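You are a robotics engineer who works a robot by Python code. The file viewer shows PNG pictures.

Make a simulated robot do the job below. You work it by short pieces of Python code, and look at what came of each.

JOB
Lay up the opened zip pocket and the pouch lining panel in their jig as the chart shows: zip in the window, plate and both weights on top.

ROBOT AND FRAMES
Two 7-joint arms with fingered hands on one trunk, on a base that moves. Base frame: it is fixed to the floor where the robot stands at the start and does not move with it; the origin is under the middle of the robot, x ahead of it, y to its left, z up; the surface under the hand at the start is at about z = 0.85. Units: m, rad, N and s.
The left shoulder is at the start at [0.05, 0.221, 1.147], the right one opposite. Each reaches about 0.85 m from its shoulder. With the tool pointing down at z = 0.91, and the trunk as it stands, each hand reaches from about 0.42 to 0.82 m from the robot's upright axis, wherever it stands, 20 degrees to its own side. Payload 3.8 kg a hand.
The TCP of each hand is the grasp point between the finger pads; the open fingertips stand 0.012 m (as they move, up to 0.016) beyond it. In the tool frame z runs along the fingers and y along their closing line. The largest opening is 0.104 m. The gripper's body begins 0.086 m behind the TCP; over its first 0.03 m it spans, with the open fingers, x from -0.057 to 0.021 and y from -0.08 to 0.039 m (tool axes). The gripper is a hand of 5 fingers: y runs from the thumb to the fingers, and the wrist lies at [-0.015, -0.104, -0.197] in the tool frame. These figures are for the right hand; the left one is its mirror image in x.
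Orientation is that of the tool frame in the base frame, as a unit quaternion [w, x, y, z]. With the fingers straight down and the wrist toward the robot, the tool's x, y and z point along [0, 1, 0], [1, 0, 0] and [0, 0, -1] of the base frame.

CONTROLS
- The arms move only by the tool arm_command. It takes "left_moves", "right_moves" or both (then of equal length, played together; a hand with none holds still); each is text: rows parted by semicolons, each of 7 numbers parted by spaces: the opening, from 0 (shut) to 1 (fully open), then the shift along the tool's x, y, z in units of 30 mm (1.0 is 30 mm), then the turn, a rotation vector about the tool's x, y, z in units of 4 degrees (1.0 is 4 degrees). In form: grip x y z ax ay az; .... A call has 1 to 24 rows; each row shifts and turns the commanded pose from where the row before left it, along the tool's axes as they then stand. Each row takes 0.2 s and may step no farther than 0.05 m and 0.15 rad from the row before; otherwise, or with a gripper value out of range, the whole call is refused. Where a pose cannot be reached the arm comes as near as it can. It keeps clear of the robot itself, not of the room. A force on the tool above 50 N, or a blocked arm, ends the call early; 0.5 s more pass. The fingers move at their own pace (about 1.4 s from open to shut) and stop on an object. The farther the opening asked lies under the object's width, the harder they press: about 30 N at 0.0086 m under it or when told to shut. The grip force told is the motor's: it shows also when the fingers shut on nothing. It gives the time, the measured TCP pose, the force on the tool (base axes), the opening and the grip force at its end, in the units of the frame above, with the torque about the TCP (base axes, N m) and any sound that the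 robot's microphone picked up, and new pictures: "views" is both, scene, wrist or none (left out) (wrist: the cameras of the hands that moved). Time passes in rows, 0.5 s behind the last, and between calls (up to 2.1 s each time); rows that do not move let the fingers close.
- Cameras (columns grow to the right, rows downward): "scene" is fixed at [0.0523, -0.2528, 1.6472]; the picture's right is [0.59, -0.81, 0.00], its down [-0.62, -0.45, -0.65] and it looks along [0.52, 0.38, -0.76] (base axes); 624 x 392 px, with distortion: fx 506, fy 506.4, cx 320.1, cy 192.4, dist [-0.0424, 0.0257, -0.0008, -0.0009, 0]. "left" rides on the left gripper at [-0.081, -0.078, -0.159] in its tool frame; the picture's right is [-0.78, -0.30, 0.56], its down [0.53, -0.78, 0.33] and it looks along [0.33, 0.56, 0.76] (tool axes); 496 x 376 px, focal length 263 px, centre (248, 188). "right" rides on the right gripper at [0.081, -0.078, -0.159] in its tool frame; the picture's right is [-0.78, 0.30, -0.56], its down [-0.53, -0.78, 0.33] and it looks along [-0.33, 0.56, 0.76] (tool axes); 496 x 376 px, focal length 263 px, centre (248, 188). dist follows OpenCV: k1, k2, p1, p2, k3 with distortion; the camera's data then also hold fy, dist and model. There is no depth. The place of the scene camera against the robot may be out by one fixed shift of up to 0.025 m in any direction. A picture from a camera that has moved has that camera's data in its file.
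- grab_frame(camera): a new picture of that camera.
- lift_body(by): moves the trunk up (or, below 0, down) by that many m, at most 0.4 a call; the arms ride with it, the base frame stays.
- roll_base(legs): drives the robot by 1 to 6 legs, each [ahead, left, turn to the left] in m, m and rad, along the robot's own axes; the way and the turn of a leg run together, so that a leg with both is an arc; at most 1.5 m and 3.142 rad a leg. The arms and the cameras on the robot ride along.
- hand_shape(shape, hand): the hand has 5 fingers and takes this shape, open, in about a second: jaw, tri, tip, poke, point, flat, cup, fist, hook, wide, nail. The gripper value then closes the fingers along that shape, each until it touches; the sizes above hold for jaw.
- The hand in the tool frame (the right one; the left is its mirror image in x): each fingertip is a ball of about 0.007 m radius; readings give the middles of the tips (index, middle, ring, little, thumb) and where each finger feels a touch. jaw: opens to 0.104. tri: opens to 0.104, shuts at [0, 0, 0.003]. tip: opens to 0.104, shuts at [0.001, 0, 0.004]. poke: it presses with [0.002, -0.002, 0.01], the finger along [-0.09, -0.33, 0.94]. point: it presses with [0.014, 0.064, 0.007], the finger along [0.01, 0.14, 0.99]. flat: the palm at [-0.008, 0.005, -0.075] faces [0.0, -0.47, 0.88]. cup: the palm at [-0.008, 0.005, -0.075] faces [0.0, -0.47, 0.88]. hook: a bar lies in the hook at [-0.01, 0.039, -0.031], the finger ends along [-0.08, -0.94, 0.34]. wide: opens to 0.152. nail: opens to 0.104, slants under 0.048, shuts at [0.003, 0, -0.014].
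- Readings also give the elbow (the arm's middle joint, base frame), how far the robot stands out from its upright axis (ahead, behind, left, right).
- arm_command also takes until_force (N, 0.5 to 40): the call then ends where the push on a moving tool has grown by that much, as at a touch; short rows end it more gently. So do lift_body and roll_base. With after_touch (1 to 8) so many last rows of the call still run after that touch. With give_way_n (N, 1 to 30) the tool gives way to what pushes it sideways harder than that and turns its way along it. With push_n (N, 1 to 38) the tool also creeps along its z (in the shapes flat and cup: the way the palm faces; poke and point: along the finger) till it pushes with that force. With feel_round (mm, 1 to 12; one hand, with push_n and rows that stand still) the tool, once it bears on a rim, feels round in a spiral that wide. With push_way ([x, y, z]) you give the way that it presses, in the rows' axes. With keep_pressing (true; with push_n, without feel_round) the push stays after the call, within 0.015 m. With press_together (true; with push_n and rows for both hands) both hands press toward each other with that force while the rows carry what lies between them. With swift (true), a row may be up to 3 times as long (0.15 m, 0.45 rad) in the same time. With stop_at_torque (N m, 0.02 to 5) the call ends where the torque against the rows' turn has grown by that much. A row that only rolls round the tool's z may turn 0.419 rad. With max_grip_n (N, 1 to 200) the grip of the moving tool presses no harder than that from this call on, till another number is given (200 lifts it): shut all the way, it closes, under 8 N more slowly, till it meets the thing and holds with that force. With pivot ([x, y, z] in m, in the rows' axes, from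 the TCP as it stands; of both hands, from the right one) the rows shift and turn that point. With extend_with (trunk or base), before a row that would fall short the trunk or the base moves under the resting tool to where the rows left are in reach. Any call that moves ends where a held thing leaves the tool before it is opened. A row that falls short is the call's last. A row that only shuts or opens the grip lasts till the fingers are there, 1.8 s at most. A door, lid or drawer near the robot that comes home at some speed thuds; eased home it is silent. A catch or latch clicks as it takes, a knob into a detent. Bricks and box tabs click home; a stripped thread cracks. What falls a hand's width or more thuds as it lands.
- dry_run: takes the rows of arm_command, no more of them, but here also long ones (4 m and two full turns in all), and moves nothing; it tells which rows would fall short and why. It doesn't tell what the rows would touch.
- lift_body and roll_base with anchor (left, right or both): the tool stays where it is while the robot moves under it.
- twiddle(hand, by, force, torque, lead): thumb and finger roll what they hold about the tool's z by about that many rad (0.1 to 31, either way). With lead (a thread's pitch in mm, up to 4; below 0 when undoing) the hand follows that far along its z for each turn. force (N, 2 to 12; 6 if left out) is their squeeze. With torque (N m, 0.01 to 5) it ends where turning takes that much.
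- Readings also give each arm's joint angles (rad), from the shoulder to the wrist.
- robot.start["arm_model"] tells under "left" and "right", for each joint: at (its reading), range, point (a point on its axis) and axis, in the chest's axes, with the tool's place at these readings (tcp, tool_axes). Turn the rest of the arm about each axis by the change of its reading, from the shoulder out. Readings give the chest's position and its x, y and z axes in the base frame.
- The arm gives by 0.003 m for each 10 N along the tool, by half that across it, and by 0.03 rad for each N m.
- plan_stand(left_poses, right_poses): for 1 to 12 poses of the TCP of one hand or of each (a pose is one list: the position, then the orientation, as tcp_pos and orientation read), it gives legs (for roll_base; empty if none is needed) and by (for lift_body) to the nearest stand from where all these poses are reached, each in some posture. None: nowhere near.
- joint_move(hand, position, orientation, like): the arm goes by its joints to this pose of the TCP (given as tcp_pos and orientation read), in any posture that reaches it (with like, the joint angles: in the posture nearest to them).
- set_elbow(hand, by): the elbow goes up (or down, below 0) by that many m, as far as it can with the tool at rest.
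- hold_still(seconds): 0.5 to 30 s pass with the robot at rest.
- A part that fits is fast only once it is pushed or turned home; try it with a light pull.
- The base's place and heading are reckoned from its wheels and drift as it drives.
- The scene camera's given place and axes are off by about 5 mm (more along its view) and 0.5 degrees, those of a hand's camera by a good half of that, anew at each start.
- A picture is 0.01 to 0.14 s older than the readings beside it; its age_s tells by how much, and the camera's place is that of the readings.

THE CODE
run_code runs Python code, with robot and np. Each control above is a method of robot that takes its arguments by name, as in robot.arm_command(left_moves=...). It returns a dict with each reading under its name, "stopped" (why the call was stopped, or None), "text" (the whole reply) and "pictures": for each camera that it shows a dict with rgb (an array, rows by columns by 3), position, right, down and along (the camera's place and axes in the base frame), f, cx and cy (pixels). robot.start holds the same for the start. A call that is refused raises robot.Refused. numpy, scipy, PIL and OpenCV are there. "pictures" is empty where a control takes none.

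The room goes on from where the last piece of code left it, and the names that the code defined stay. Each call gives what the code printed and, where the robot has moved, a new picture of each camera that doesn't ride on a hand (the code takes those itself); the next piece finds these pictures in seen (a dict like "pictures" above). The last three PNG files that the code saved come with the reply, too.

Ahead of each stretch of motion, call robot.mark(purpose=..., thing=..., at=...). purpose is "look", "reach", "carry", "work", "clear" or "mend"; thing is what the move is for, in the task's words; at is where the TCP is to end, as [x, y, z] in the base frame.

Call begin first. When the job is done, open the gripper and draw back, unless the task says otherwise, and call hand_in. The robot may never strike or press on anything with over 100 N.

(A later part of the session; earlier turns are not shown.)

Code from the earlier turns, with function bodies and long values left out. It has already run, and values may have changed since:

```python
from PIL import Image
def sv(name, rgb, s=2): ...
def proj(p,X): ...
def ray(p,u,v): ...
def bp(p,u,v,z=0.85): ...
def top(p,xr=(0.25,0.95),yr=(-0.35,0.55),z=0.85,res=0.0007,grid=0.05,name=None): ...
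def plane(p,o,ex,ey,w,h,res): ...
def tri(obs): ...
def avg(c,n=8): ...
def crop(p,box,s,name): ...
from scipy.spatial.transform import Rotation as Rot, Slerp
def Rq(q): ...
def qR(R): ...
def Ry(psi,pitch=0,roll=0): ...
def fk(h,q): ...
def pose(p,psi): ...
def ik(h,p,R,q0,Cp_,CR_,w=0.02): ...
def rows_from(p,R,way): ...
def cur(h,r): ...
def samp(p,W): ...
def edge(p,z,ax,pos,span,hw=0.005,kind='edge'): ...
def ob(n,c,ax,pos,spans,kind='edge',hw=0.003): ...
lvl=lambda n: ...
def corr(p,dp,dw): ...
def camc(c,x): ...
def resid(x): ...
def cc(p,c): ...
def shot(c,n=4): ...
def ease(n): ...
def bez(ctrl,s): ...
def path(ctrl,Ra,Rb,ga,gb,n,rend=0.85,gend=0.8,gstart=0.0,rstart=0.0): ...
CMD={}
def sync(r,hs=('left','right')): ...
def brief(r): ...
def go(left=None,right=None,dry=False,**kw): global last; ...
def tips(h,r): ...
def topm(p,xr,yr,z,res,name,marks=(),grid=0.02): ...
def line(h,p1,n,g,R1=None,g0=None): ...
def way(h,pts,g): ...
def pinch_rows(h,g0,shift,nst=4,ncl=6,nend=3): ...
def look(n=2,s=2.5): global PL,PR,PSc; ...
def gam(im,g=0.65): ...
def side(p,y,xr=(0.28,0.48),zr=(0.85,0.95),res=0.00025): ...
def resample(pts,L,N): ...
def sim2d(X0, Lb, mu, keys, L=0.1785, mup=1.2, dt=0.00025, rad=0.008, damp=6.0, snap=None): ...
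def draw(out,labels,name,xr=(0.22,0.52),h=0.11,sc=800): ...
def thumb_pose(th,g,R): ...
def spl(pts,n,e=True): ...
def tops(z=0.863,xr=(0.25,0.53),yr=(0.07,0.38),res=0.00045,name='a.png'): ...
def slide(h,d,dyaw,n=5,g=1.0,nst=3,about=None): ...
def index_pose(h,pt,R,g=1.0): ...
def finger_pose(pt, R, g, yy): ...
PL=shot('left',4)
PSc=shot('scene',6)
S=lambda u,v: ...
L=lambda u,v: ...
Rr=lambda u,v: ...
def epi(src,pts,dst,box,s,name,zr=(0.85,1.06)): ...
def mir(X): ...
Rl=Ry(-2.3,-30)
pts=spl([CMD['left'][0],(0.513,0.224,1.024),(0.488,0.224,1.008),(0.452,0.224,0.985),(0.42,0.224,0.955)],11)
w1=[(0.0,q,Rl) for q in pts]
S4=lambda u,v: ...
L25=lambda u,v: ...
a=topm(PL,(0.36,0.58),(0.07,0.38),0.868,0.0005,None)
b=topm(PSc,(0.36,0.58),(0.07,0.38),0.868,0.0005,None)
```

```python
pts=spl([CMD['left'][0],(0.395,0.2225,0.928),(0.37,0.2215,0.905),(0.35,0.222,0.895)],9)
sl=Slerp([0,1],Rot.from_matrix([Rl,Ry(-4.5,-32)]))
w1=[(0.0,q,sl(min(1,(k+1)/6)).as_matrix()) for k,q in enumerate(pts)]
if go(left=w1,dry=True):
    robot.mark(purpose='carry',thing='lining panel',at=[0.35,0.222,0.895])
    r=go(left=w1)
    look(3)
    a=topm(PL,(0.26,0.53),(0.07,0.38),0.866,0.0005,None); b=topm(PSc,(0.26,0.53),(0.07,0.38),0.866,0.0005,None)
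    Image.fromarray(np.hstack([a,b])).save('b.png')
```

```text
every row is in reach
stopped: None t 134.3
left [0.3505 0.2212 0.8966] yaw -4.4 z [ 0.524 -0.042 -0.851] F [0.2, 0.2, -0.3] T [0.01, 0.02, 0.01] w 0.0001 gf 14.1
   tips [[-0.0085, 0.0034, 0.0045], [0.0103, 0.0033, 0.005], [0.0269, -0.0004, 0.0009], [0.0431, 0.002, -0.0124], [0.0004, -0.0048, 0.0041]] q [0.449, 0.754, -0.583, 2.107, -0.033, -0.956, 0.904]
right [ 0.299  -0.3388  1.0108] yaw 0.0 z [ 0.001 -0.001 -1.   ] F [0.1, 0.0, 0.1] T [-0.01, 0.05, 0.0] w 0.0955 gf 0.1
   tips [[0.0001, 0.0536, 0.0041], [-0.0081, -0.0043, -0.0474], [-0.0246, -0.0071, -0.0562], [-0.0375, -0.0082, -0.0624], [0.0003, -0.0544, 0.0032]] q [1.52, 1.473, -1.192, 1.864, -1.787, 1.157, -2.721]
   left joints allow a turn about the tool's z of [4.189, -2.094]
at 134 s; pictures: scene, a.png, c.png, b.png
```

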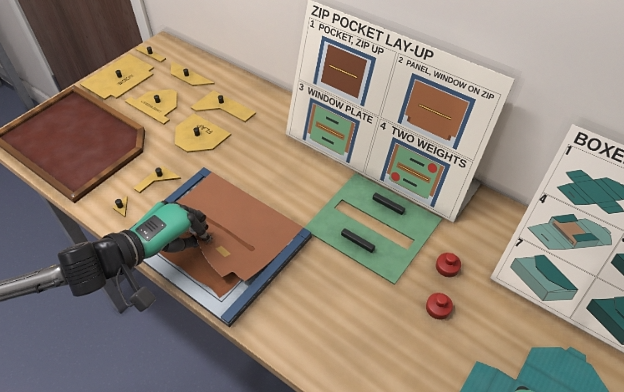

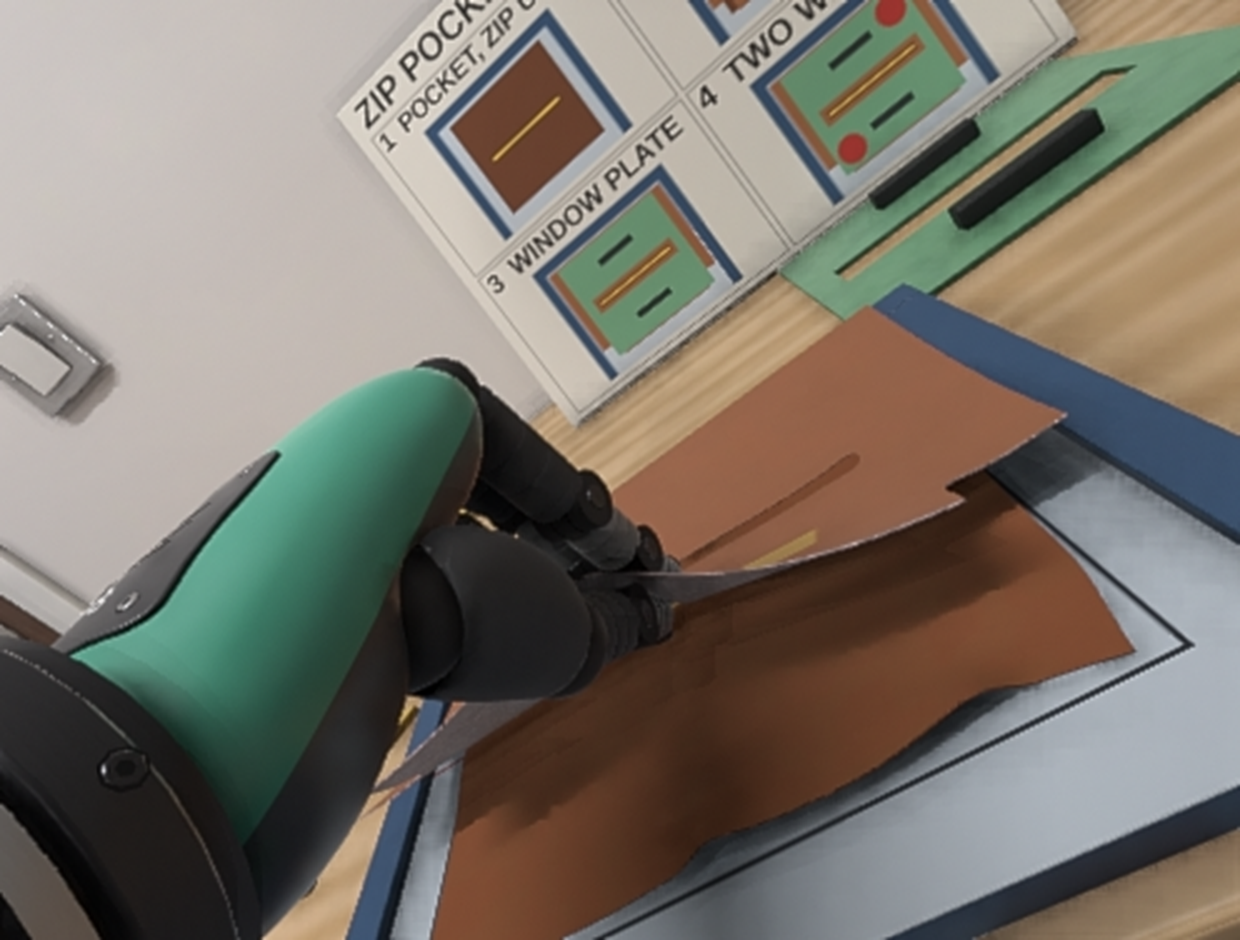

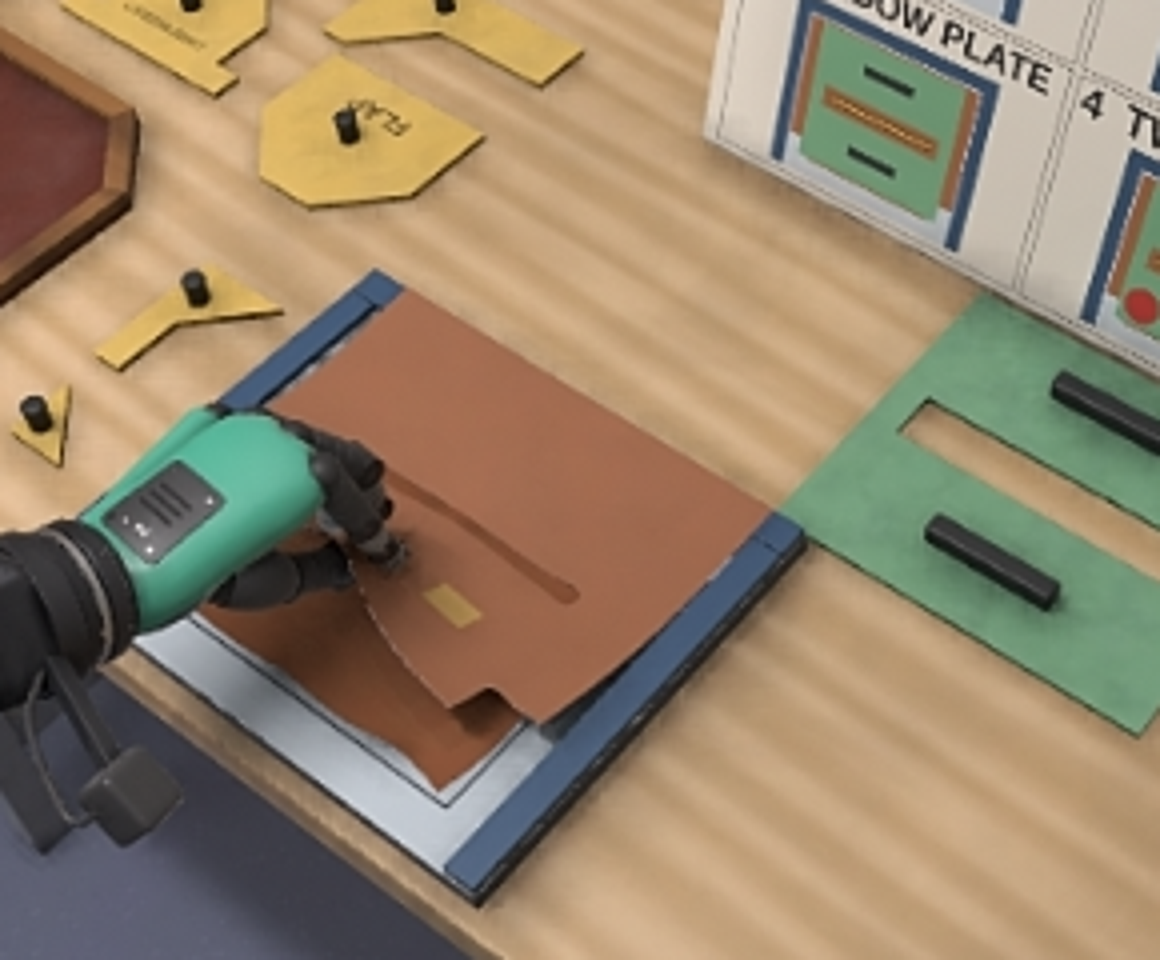

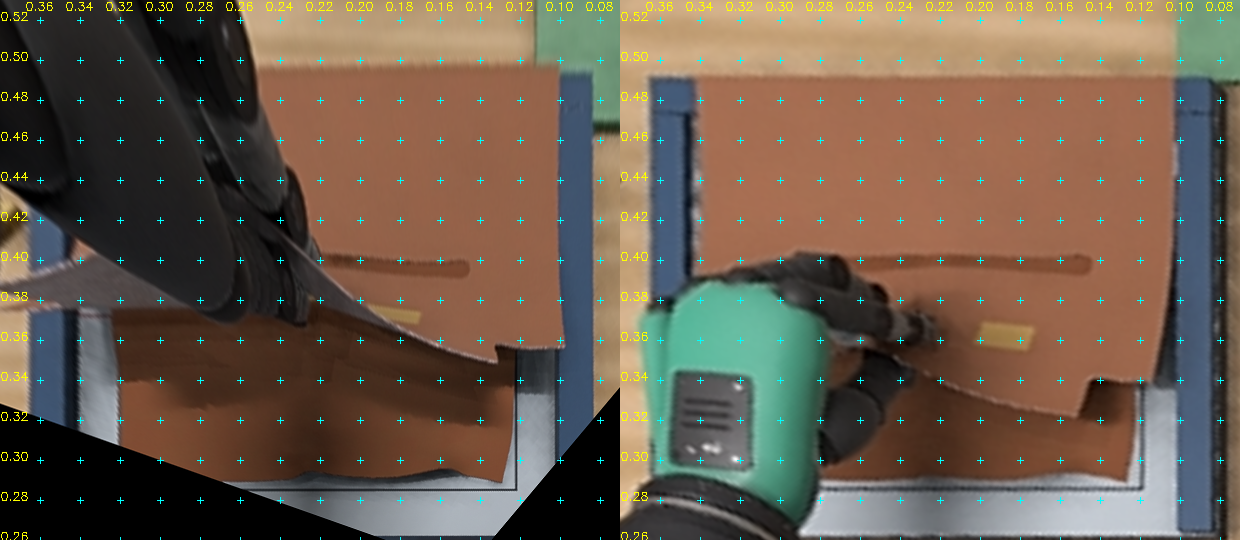

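```python
w1=line('left',(0.331,0.2238,0.894),6,0.0)
robot.mark(purpose='carry',thing='lining panel',at=[0.331,0.2238,0.894])
r=go(left=w1)
look(4)
a=topm(PL,(0.26,0.51),(0.07,0.38),0.865,0.0004,None); b=topm(PSc,(0.26,0.51),(0.07,0.38),0.865,0.0004,None)
Image.fromarray(np.hstack([a,b])).save('b.png')
```

```text
stopped: None t 135.9
left [0.3326 0.2248 0.8932] yaw -4.4 z [ 0.524 -0.042 -0.851] F [-0.1, 0.0, -0.9] T [0.02, 0.0, 0.02] w 0.0001 gf 13.7
   tips [[-0.0085, 0.0034, 0.0045], [0.0103, 0.0033, 0.005], [0.0269, -0.0004, 0.0009], [0.0431, 0.002, -0.0124], [0.0004, -0.0048, 0.0041]] q [0.386, 0.791, -0.562, 2.169, -0.054, -0.963, 0.929]
right [ 0.299  -0.3388  1.0108] yaw 0.0 z [ 0.001 -0.001 -1.   ] F [-0.3, 0.5, -0.7] T [0.01, -0.01, -0.01] w 0.0955 gf 0.1
   tips [[0.0001, 0.0536, 0.0041], [-0.0081, -0.0043, -0.0474], [-0.0246, -0.0071, -0.0562], [-0.0375, -0.0082, -0.0624], [0.0003, -0.0544, 0.0032]] q [1.52, 1.473, -1.192, 1.864, -1.787, 1.157, -2.721]
   left joints allow a turn about the tool's z of [4.538, -2.094]
at 136 s; pictures: scene, a.png, c.png, b.png
```

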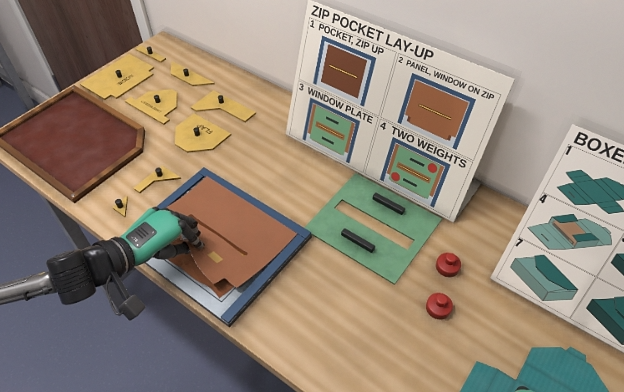

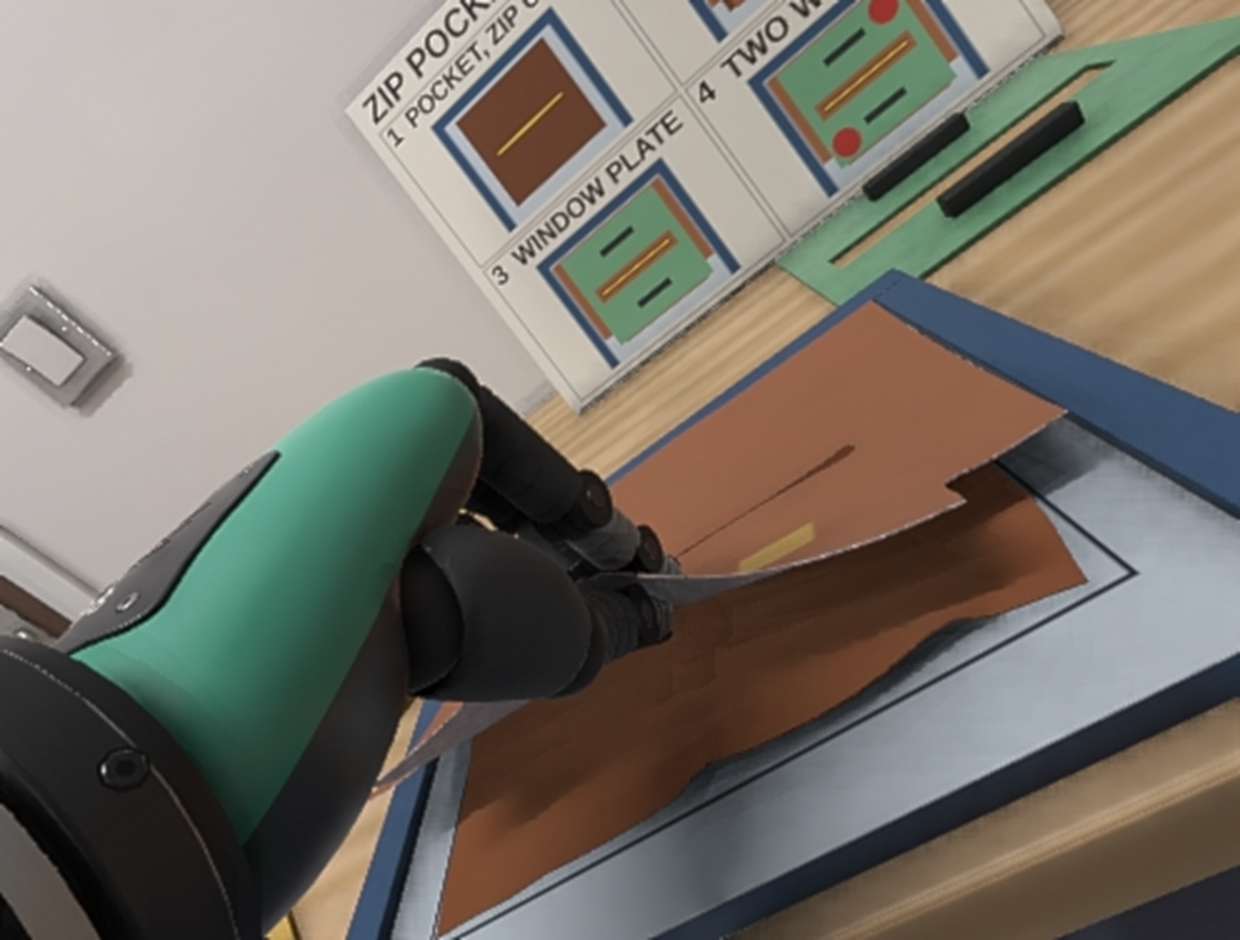

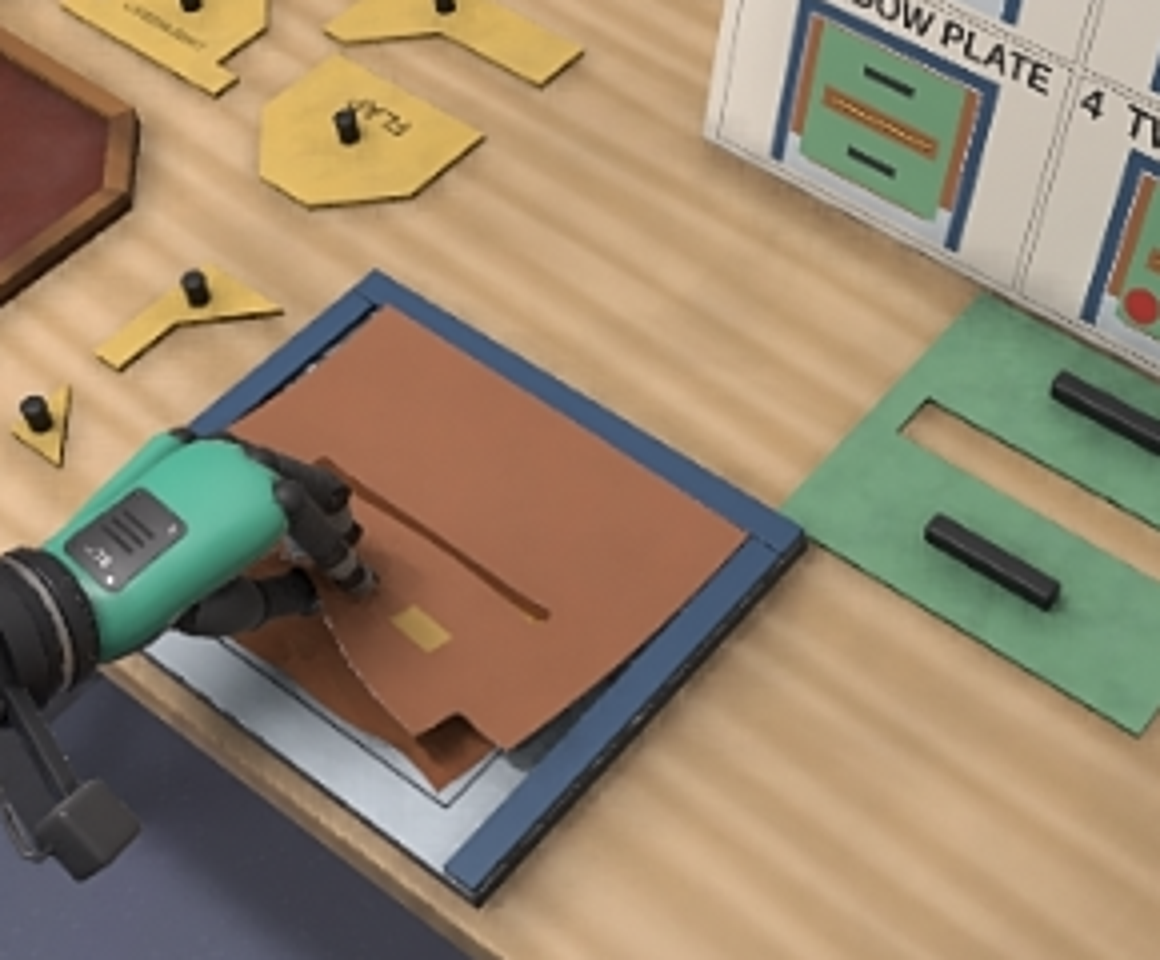

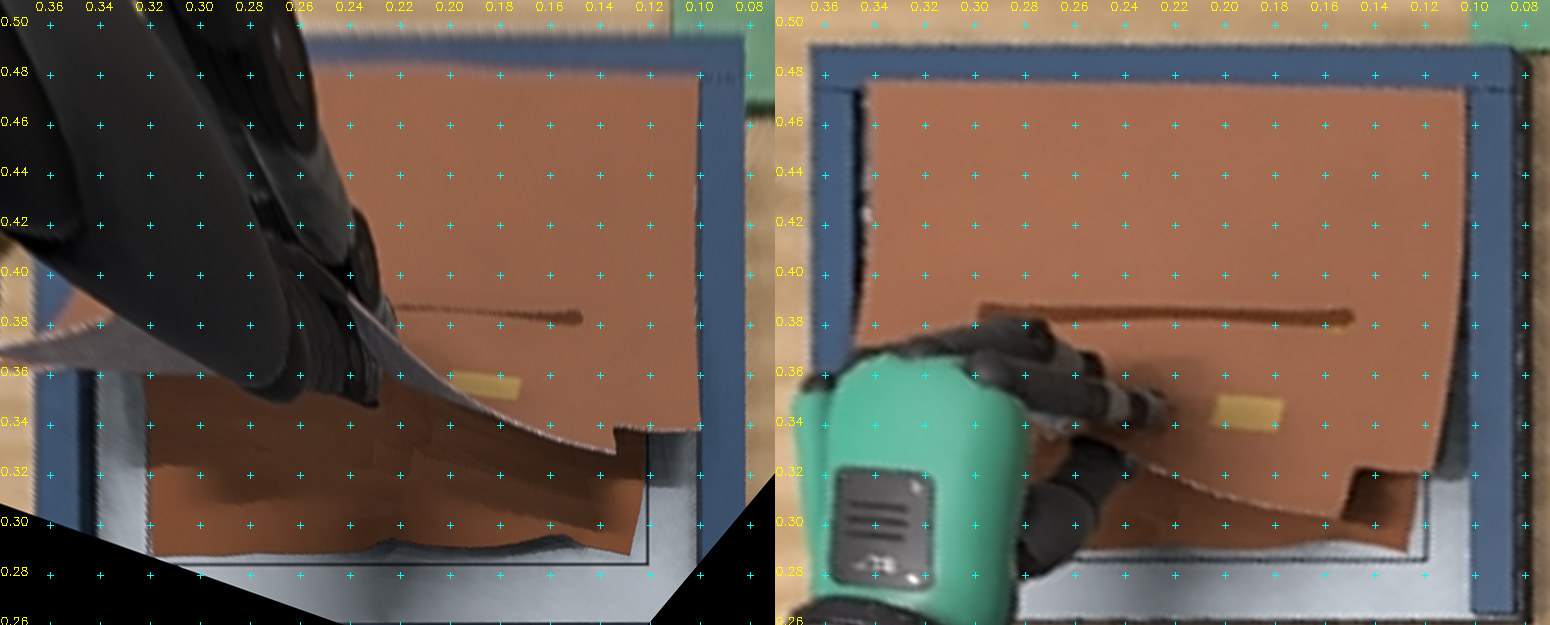

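```python
print('A',tri([S4(508,752),L25(1067,412)]))
print('B',tri([S4(413,737),L25(965,502)]))
print('C',tri([S4(749,533),L25(873,301)]))
print('W',tri([S4(550,616),L25(855,447)]))
for nm,p in (('S',PSc),('L',PL)):
    print(nm,'far',[edge(p,0.867,'x',0.476,(y,y+0.02),0.008) for y in (0.11,0.16,0.21,0.26,0.31)],'outer',[edge(p,0.867,'x',0.492,(y,y+0.02),0.005) for y in (0.11,0.16,0.21,0.26,0.31)])
```

```text
A (array([0.31514167, 0.10797927, 0.88298263]), [array([-0. ,  0.1]), array([-0.4, -0. ])])
B (array([0.29277295, 0.13904121, 0.89474401]), [array([-0.,  0.]), array([-0.1,  0. ])])
C (array([0.47252823, 0.10237443, 0.86783871]), [array([0.2, 0.6]), array([-1.1,  0. ])])
W (array([0.38420873, 0.1478018 , 0.86458702]), [array([0.2, 0.6]), array([-1.5, -0.1])])
S far [np.float64(0.47339999999999993), np.float64(0.47479999999999994), np.float64(0.47579999999999995), np.float64(0.4762999999999999), np.float64(0.4769999999999999)] outer [np.float64(0.4912), np.float64(0.4912), np.float64(0.4912), np.float64(0.4913), np.float64(0.4912)]
L far [np.float64(0.47579999999999995), np.float64(0.4775999999999999), np.float64(0.4801999999999999), np.float64(0.4838999999999999), np.float64(0.4792999999999999)] outer [np.float64(0.4915), np.float64(0.4914), np.float64(0.4914), np.float64(0.487), np.float64(0.4969)]
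at 136 s; pictures: none, as the robot has not moved
```

```python
w1=line('left',(0.325,0.2218,0.893),4,0.0,R1=Ry(-3.0,-32))
robot.mark(purpose='carry',thing='lining panel',at=[0.325,0.2218,0.893])
r=go(left=w1)
look(4)
a=topm(PL,(0.26,0.51),(0.07,0.38),0.865,0.0004,None); b=topm(PSc,(0.26,0.51),(0.07,0.38),0.865,0.0004,None)
Image.fromarray(np.hstack([a,b])).save('b.png')
for nm,p in (('S',PSc),):
    print(nm,'far',[edge(p,0.864,'x',0.470,(y,y+0.02),0.008) for y in (0.11,0.16,0.21,0.26,0.31)])
```

```text
stopped: None t 136.9
left [0.3272 0.2209 0.8927] yaw -3.1 z [ 0.526 -0.026 -0.85 ] F [0.8, -0.6, -0.2] T [-0.03, 0.01, -0.03] w 0.0001 gf 14.1
   tips [[-0.0085, 0.0034, 0.0045], [0.0103, 0.0033, 0.005], [0.0269, -0.0004, 0.0009], [0.0431, 0.002, -0.0124], [0.0004, -0.0048, 0.0041]] q [0.37, 0.771, -0.565, 2.192, -0.093, -1.004, 0.944]
right [ 0.299  -0.3389  1.0107] yaw 0.0 z [ 0.001 -0.001 -1.   ] F [-0.4, 1.0, 0.6] T [-0.01, 0.03, -0.01] w 0.0955 gf 0.0
   tips [[0.0001, 0.0536, 0.0041], [-0.0081, -0.0043, -0.0474], [-0.0246, -0.0071, -0.0562], [-0.0375, -0.0082, -0.0624], [0.0003, -0.0544, 0.0032]] q [1.52, 1.473, -1.192, 1.864, -1.787, 1.157, -2.721]
   left joints allow a turn about the tool's z of [4.712, -2.094]
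S far [np.float64(0.4724999999999999), np.float64(0.4723999999999999), np.float64(0.4724999999999999), np.float64(0.4724999999999999), np.float64(0.4725999999999999)]
at 137 s; pictures: scene, a.png, c.png, b.png
```

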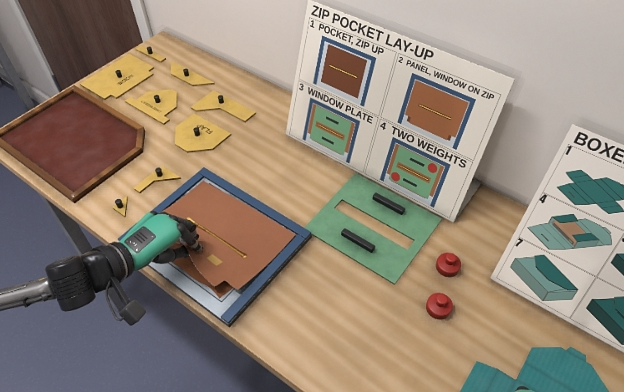

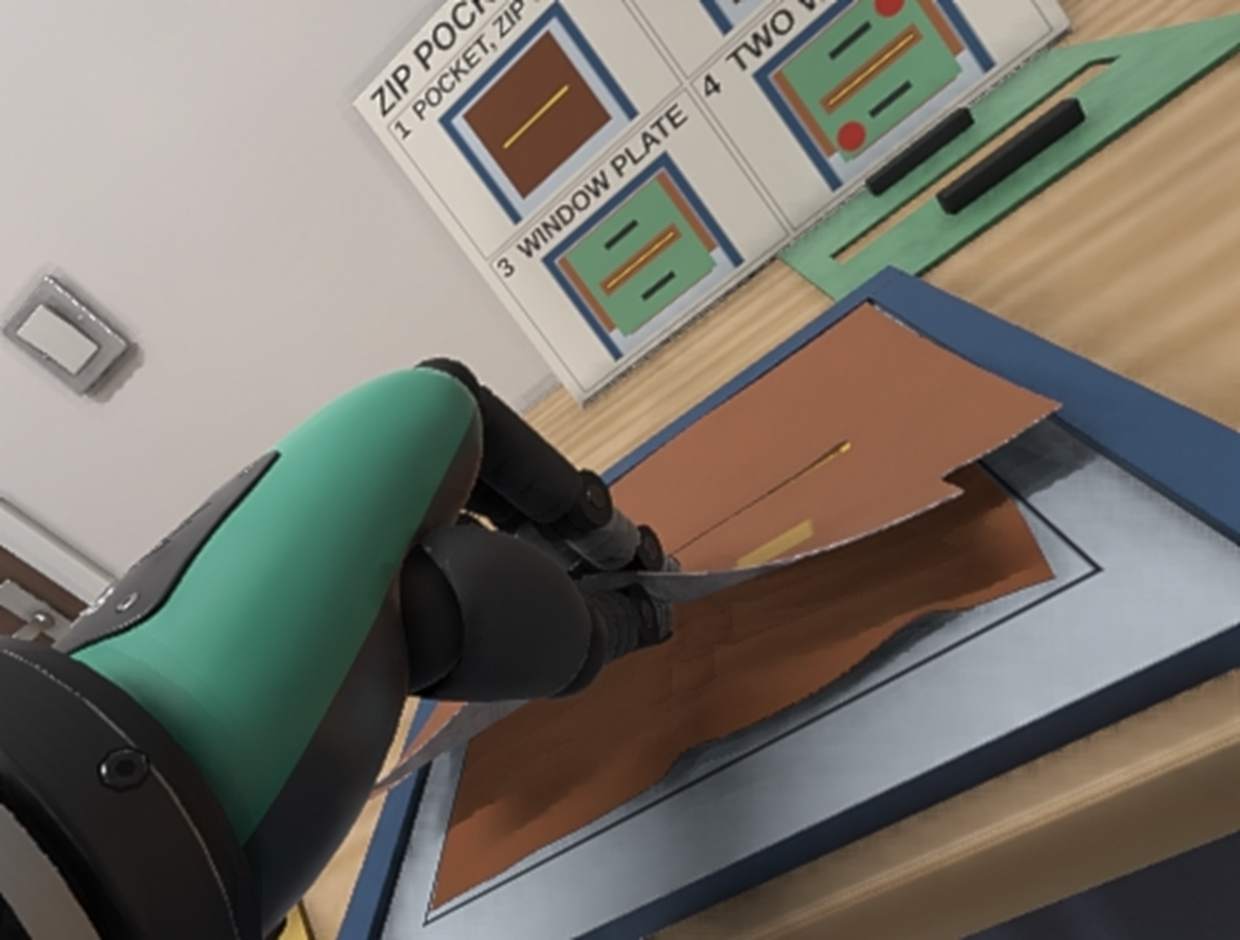

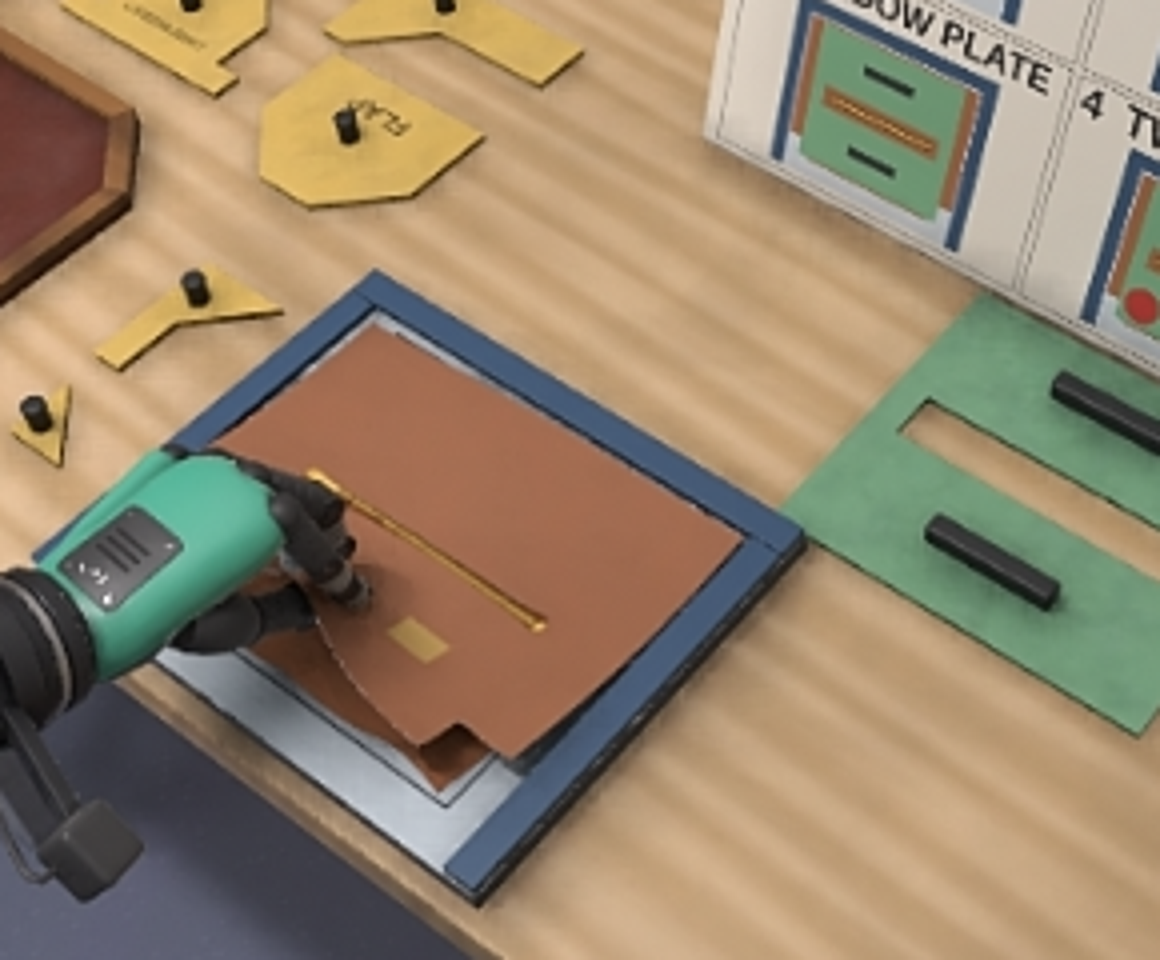

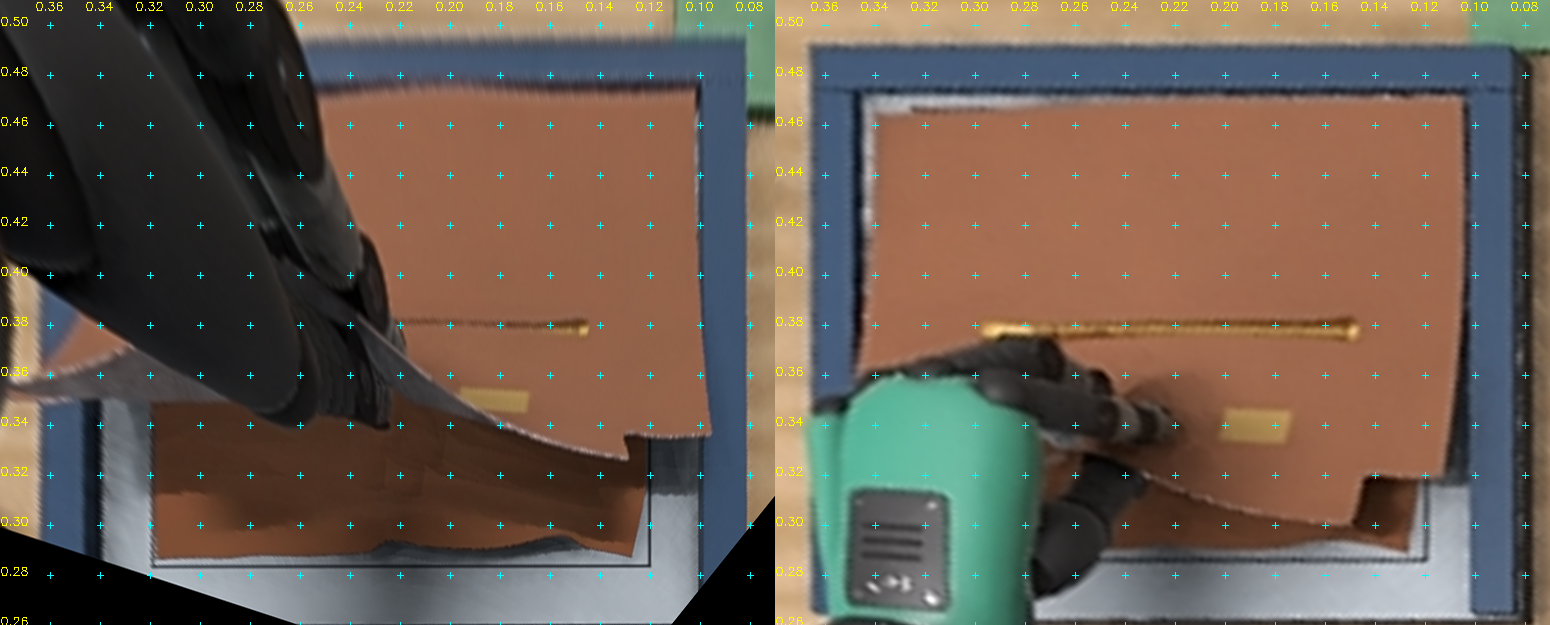

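```python
PSc=shot('scene',10); PL=shot('left',6)
a=topm(PSc,(0.355,0.40),(0.13,0.32),0.866,0.00013,None); b=topm(PSc,(0.44,0.50),(0.09,0.36),0.863,0.00018472,None)
Image.fromarray(np.vstack([a[:,:1460],b[:,:1460]])).save('a.png')
print('A',tri([S4(514,759),L25(1062,405)]))
print('C',tri([S4(743,540),L25(868,304)]))
crop(PL,(250,100,440,240),6,'b.png')
```

```text
A (array([0.31388035, 0.10337745, 0.88272021]), [array([0. , 0.4]), array([-1.4, -0.3])])
C (array([0.46883406, 0.10330478, 0.86641526]), [array([0.1, 0.3]), array([-0.6, -0. ])])
at 137 s; pictures: a.png, b.png
```

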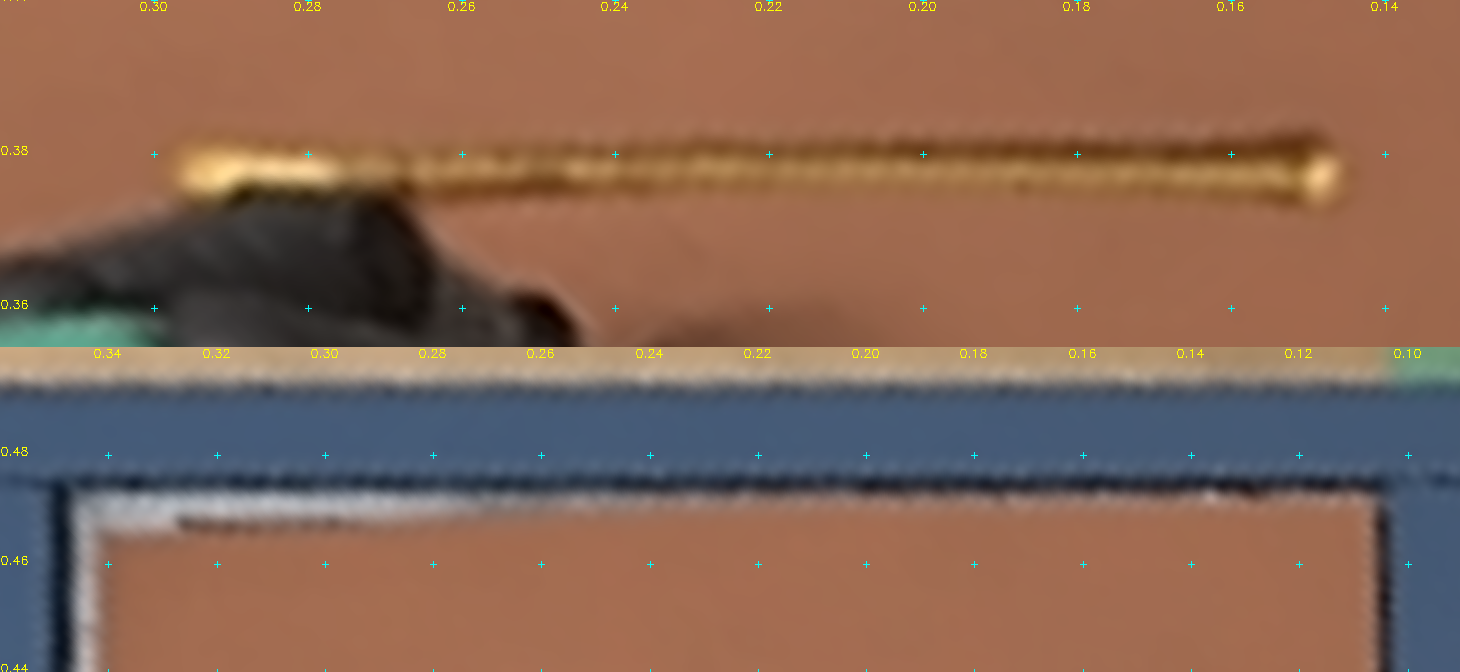

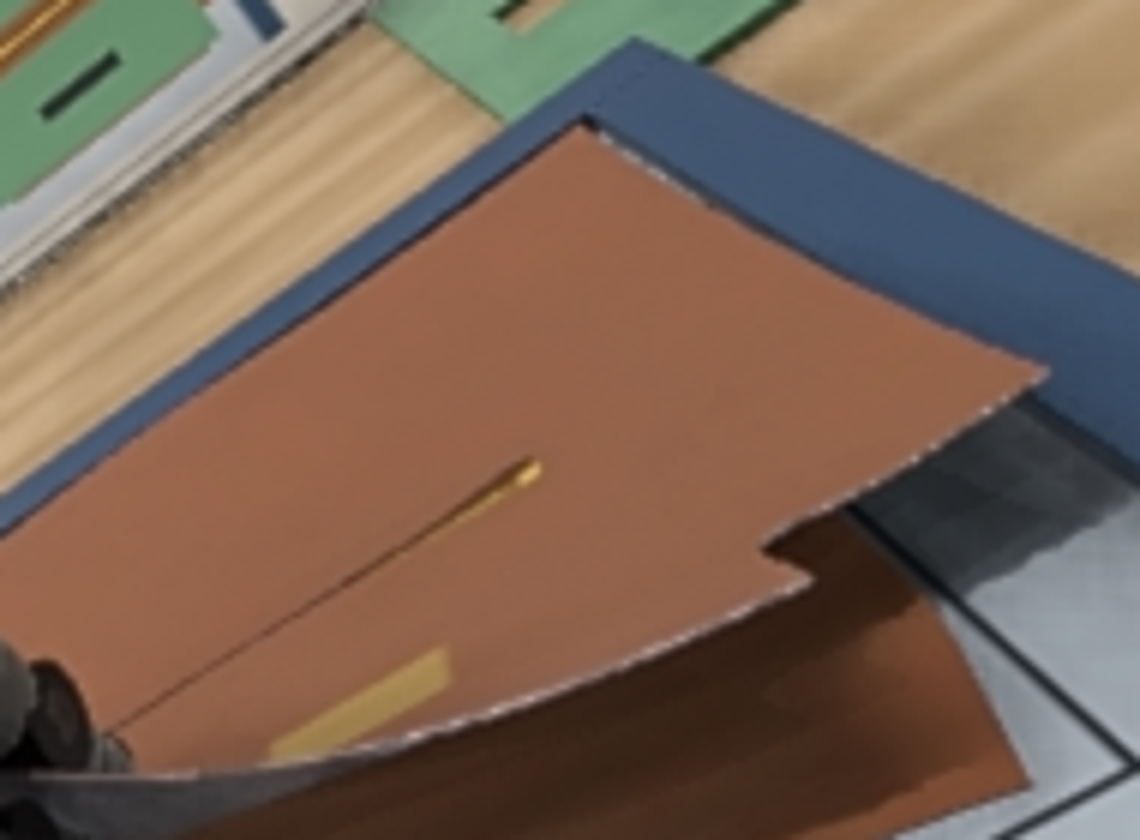

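```python
p,R=CMD['left']
w=[(0.08,p,R),(0.16,p+[0,0,0.001],R)]
for g,x,z_,pi in zip((0.26,0.36,0.46,0.56,0.66,0.76,0.84),(0.308,0.299,0.289,0.278,0.267,0.256,0.243),(0.882,0.881,0.880,0.880,0.881,0.884,0.892),(-29,-26,-23,-20,-17.5,-15.5,-14)):
    w.append(thumb_pose((x,0.2225,z_),g,Ry(-3,pi)))
pe=w[-1][1]
for d,g in (((-0.008,0.002,0.016),0.9),((-0.015,0.008,0.036),0.96),((-0.021,0.018,0.056),1.0),((-0.025,0.028,0.070),1.0),((-0.027,0.033,0.076),1.0)):
    w.append((g,pe+np.array(d),Ry(-3,-14)))
print(np.round([a[1] for a in w],4))
if go(left=w,dry=True):
    robot.mark(purpose='clear',thing='lining panel',at=[float(v) for v in w[-1][1]])
    r=go(left=w)
    look(4)
    a=topm(PL,(0.26,0.51),(0.07,0.38),0.865,0.0004,None); b=topm(PSc,(0.26,0.51),(0.07,0.38),0.865,0.0004,None)
    Image.fromarray(np.hstack([a,b])).save('b.png')
```

```text
[[0.325  0.2218 0.893 ]
 [0.325  0.2218 0.894 ]
 [0.3252 0.2216 0.895 ]
 [0.3215 0.2213 0.8953]
 [0.317  0.221  0.8951]
 [0.3115 0.2207 0.8954]
 [0.3061 0.2205 0.8965]
 [0.3006 0.2202 0.8995]
 [0.2919 0.2199 0.9073]
 [0.2839 0.2219 0.9233]
 [0.2769 0.2279 0.9433]
 [0.2709 0.2379 0.9633]
 [0.2669 0.2479 0.9773]
 [0.2649 0.2529 0.9833]]
every row is in reach
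stopped: None t 141.0
left [0.2658 0.2522 0.9827] yaw -3.2 z [ 0.241 -0.012 -0.97 ] F [-0.2, 0.7, 0.2] T [0.03, 0.01, -0.02] w 0.0974 gf 0.1
   tips [[-0.0063, 0.0566, 0.004], [0.0111, 0.0589, 0.0038], [0.0279, 0.0593, 0.0], [0.0431, 0.0543, -0.0179], [-0.0003, -0.0588, 0.0024]] q [0.597, 0.878, -0.363, 2.375, 0.557, -1.515, 0.757]
right [ 0.299  -0.3389  1.0106] yaw 0.0 z [ 0.  0. -1.] F [-0.3, 0.2, 0.4] T [0.02, -0.01, 0.0] w 0.0955 gf 0.1
   tips [[0.0001, 0.0536, 0.0041], [-0.0081, -0.0043, -0.0474], [-0.0246, -0.0071, -0.0562], [-0.0375, -0.0082, -0.0624], [0.0003, -0.0544, 0.0032]] q [1.52, 1.473, -1.192, 1.864, -1.787, 1.159, -2.721]
   left joints allow a turn about the tool's z of [4.014, -0.698]
at 142 s; pictures: scene, a.png, c.png, b.png
```

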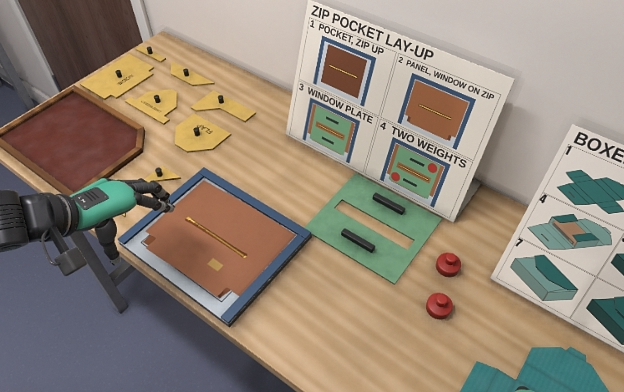

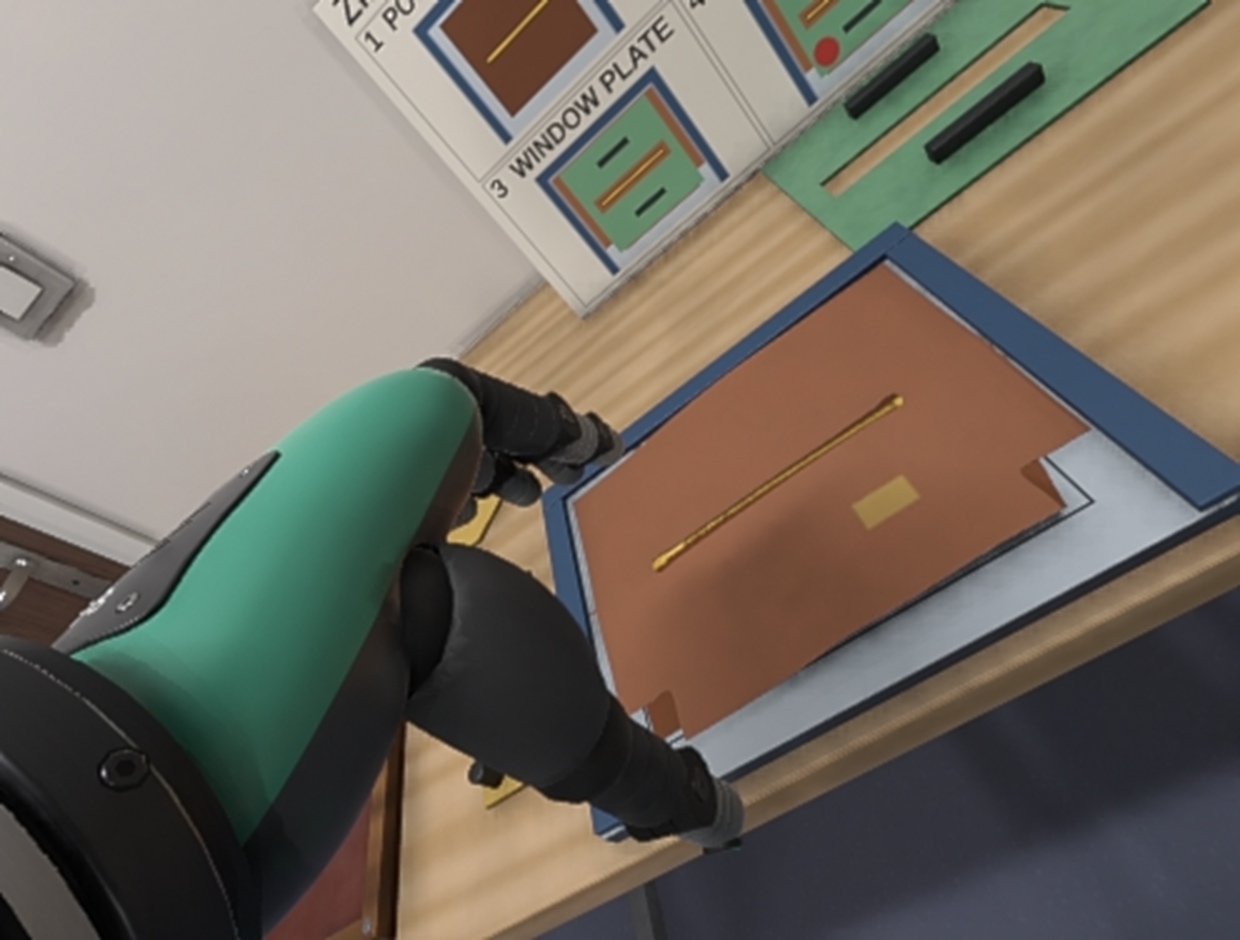

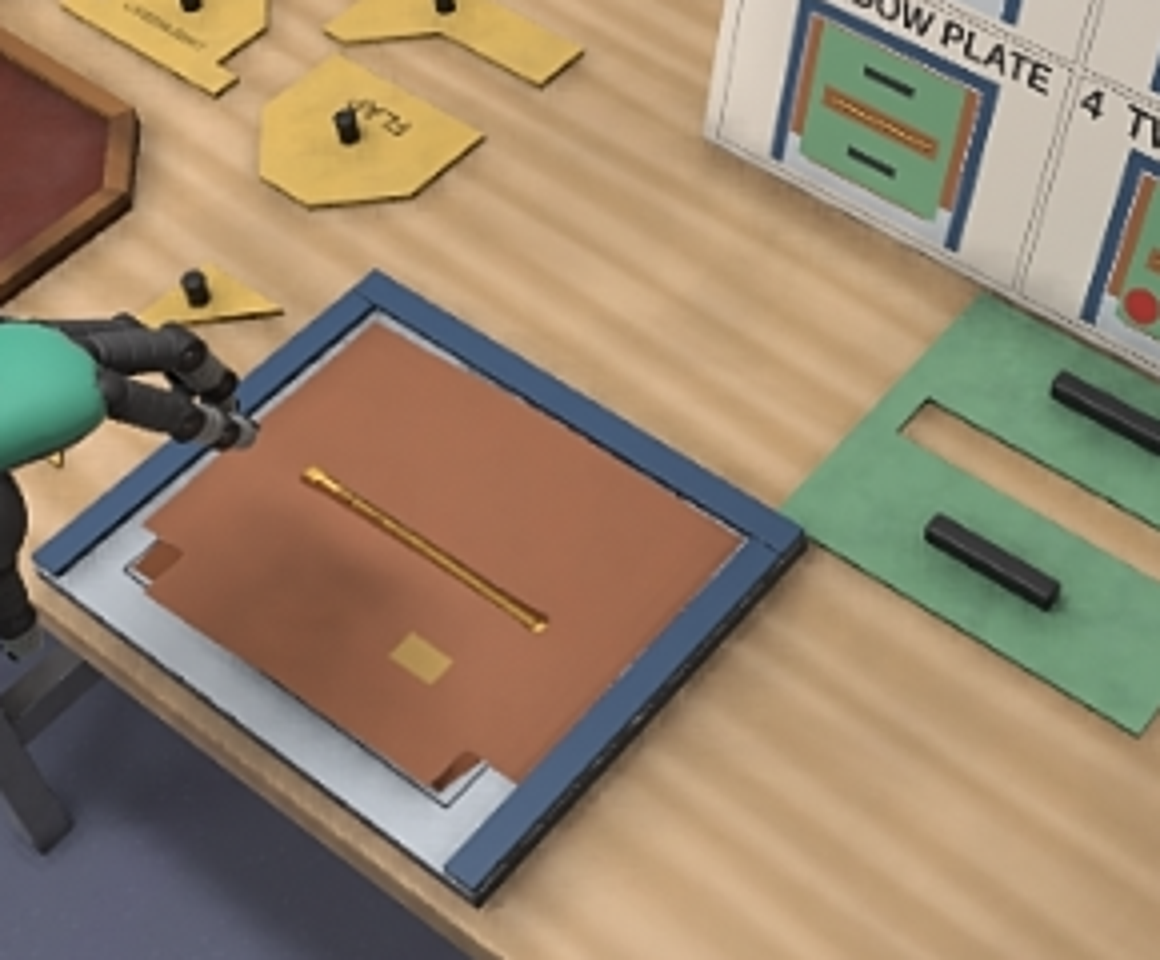

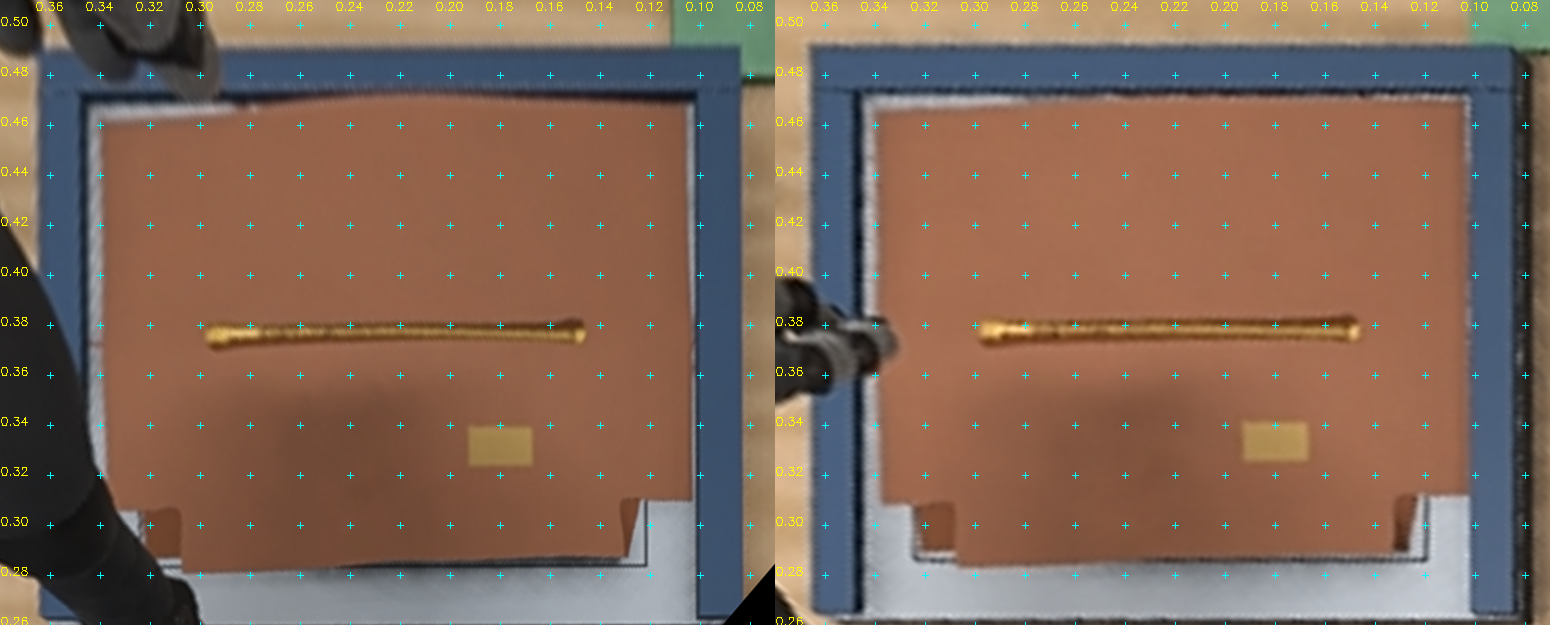

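```python
PSc=shot('scene',10); PL=shot('left',8); PR=shot('right',6)
a=topm(PSc,(0.36,0.395),(0.13,0.32),0.866,0.00013,None); b=topm(PL,(0.36,0.395),(0.13,0.32),0.866,0.00013,None)
Image.fromarray(np.vstack([a,b])).save('a.png')
crop(PL,(330,80,496,230),7,'b.png')
crop(PL,(290,0,496,110),7,'c.png')
```

```text
at 145 s; pictures: a.png, b.png, c.png
```

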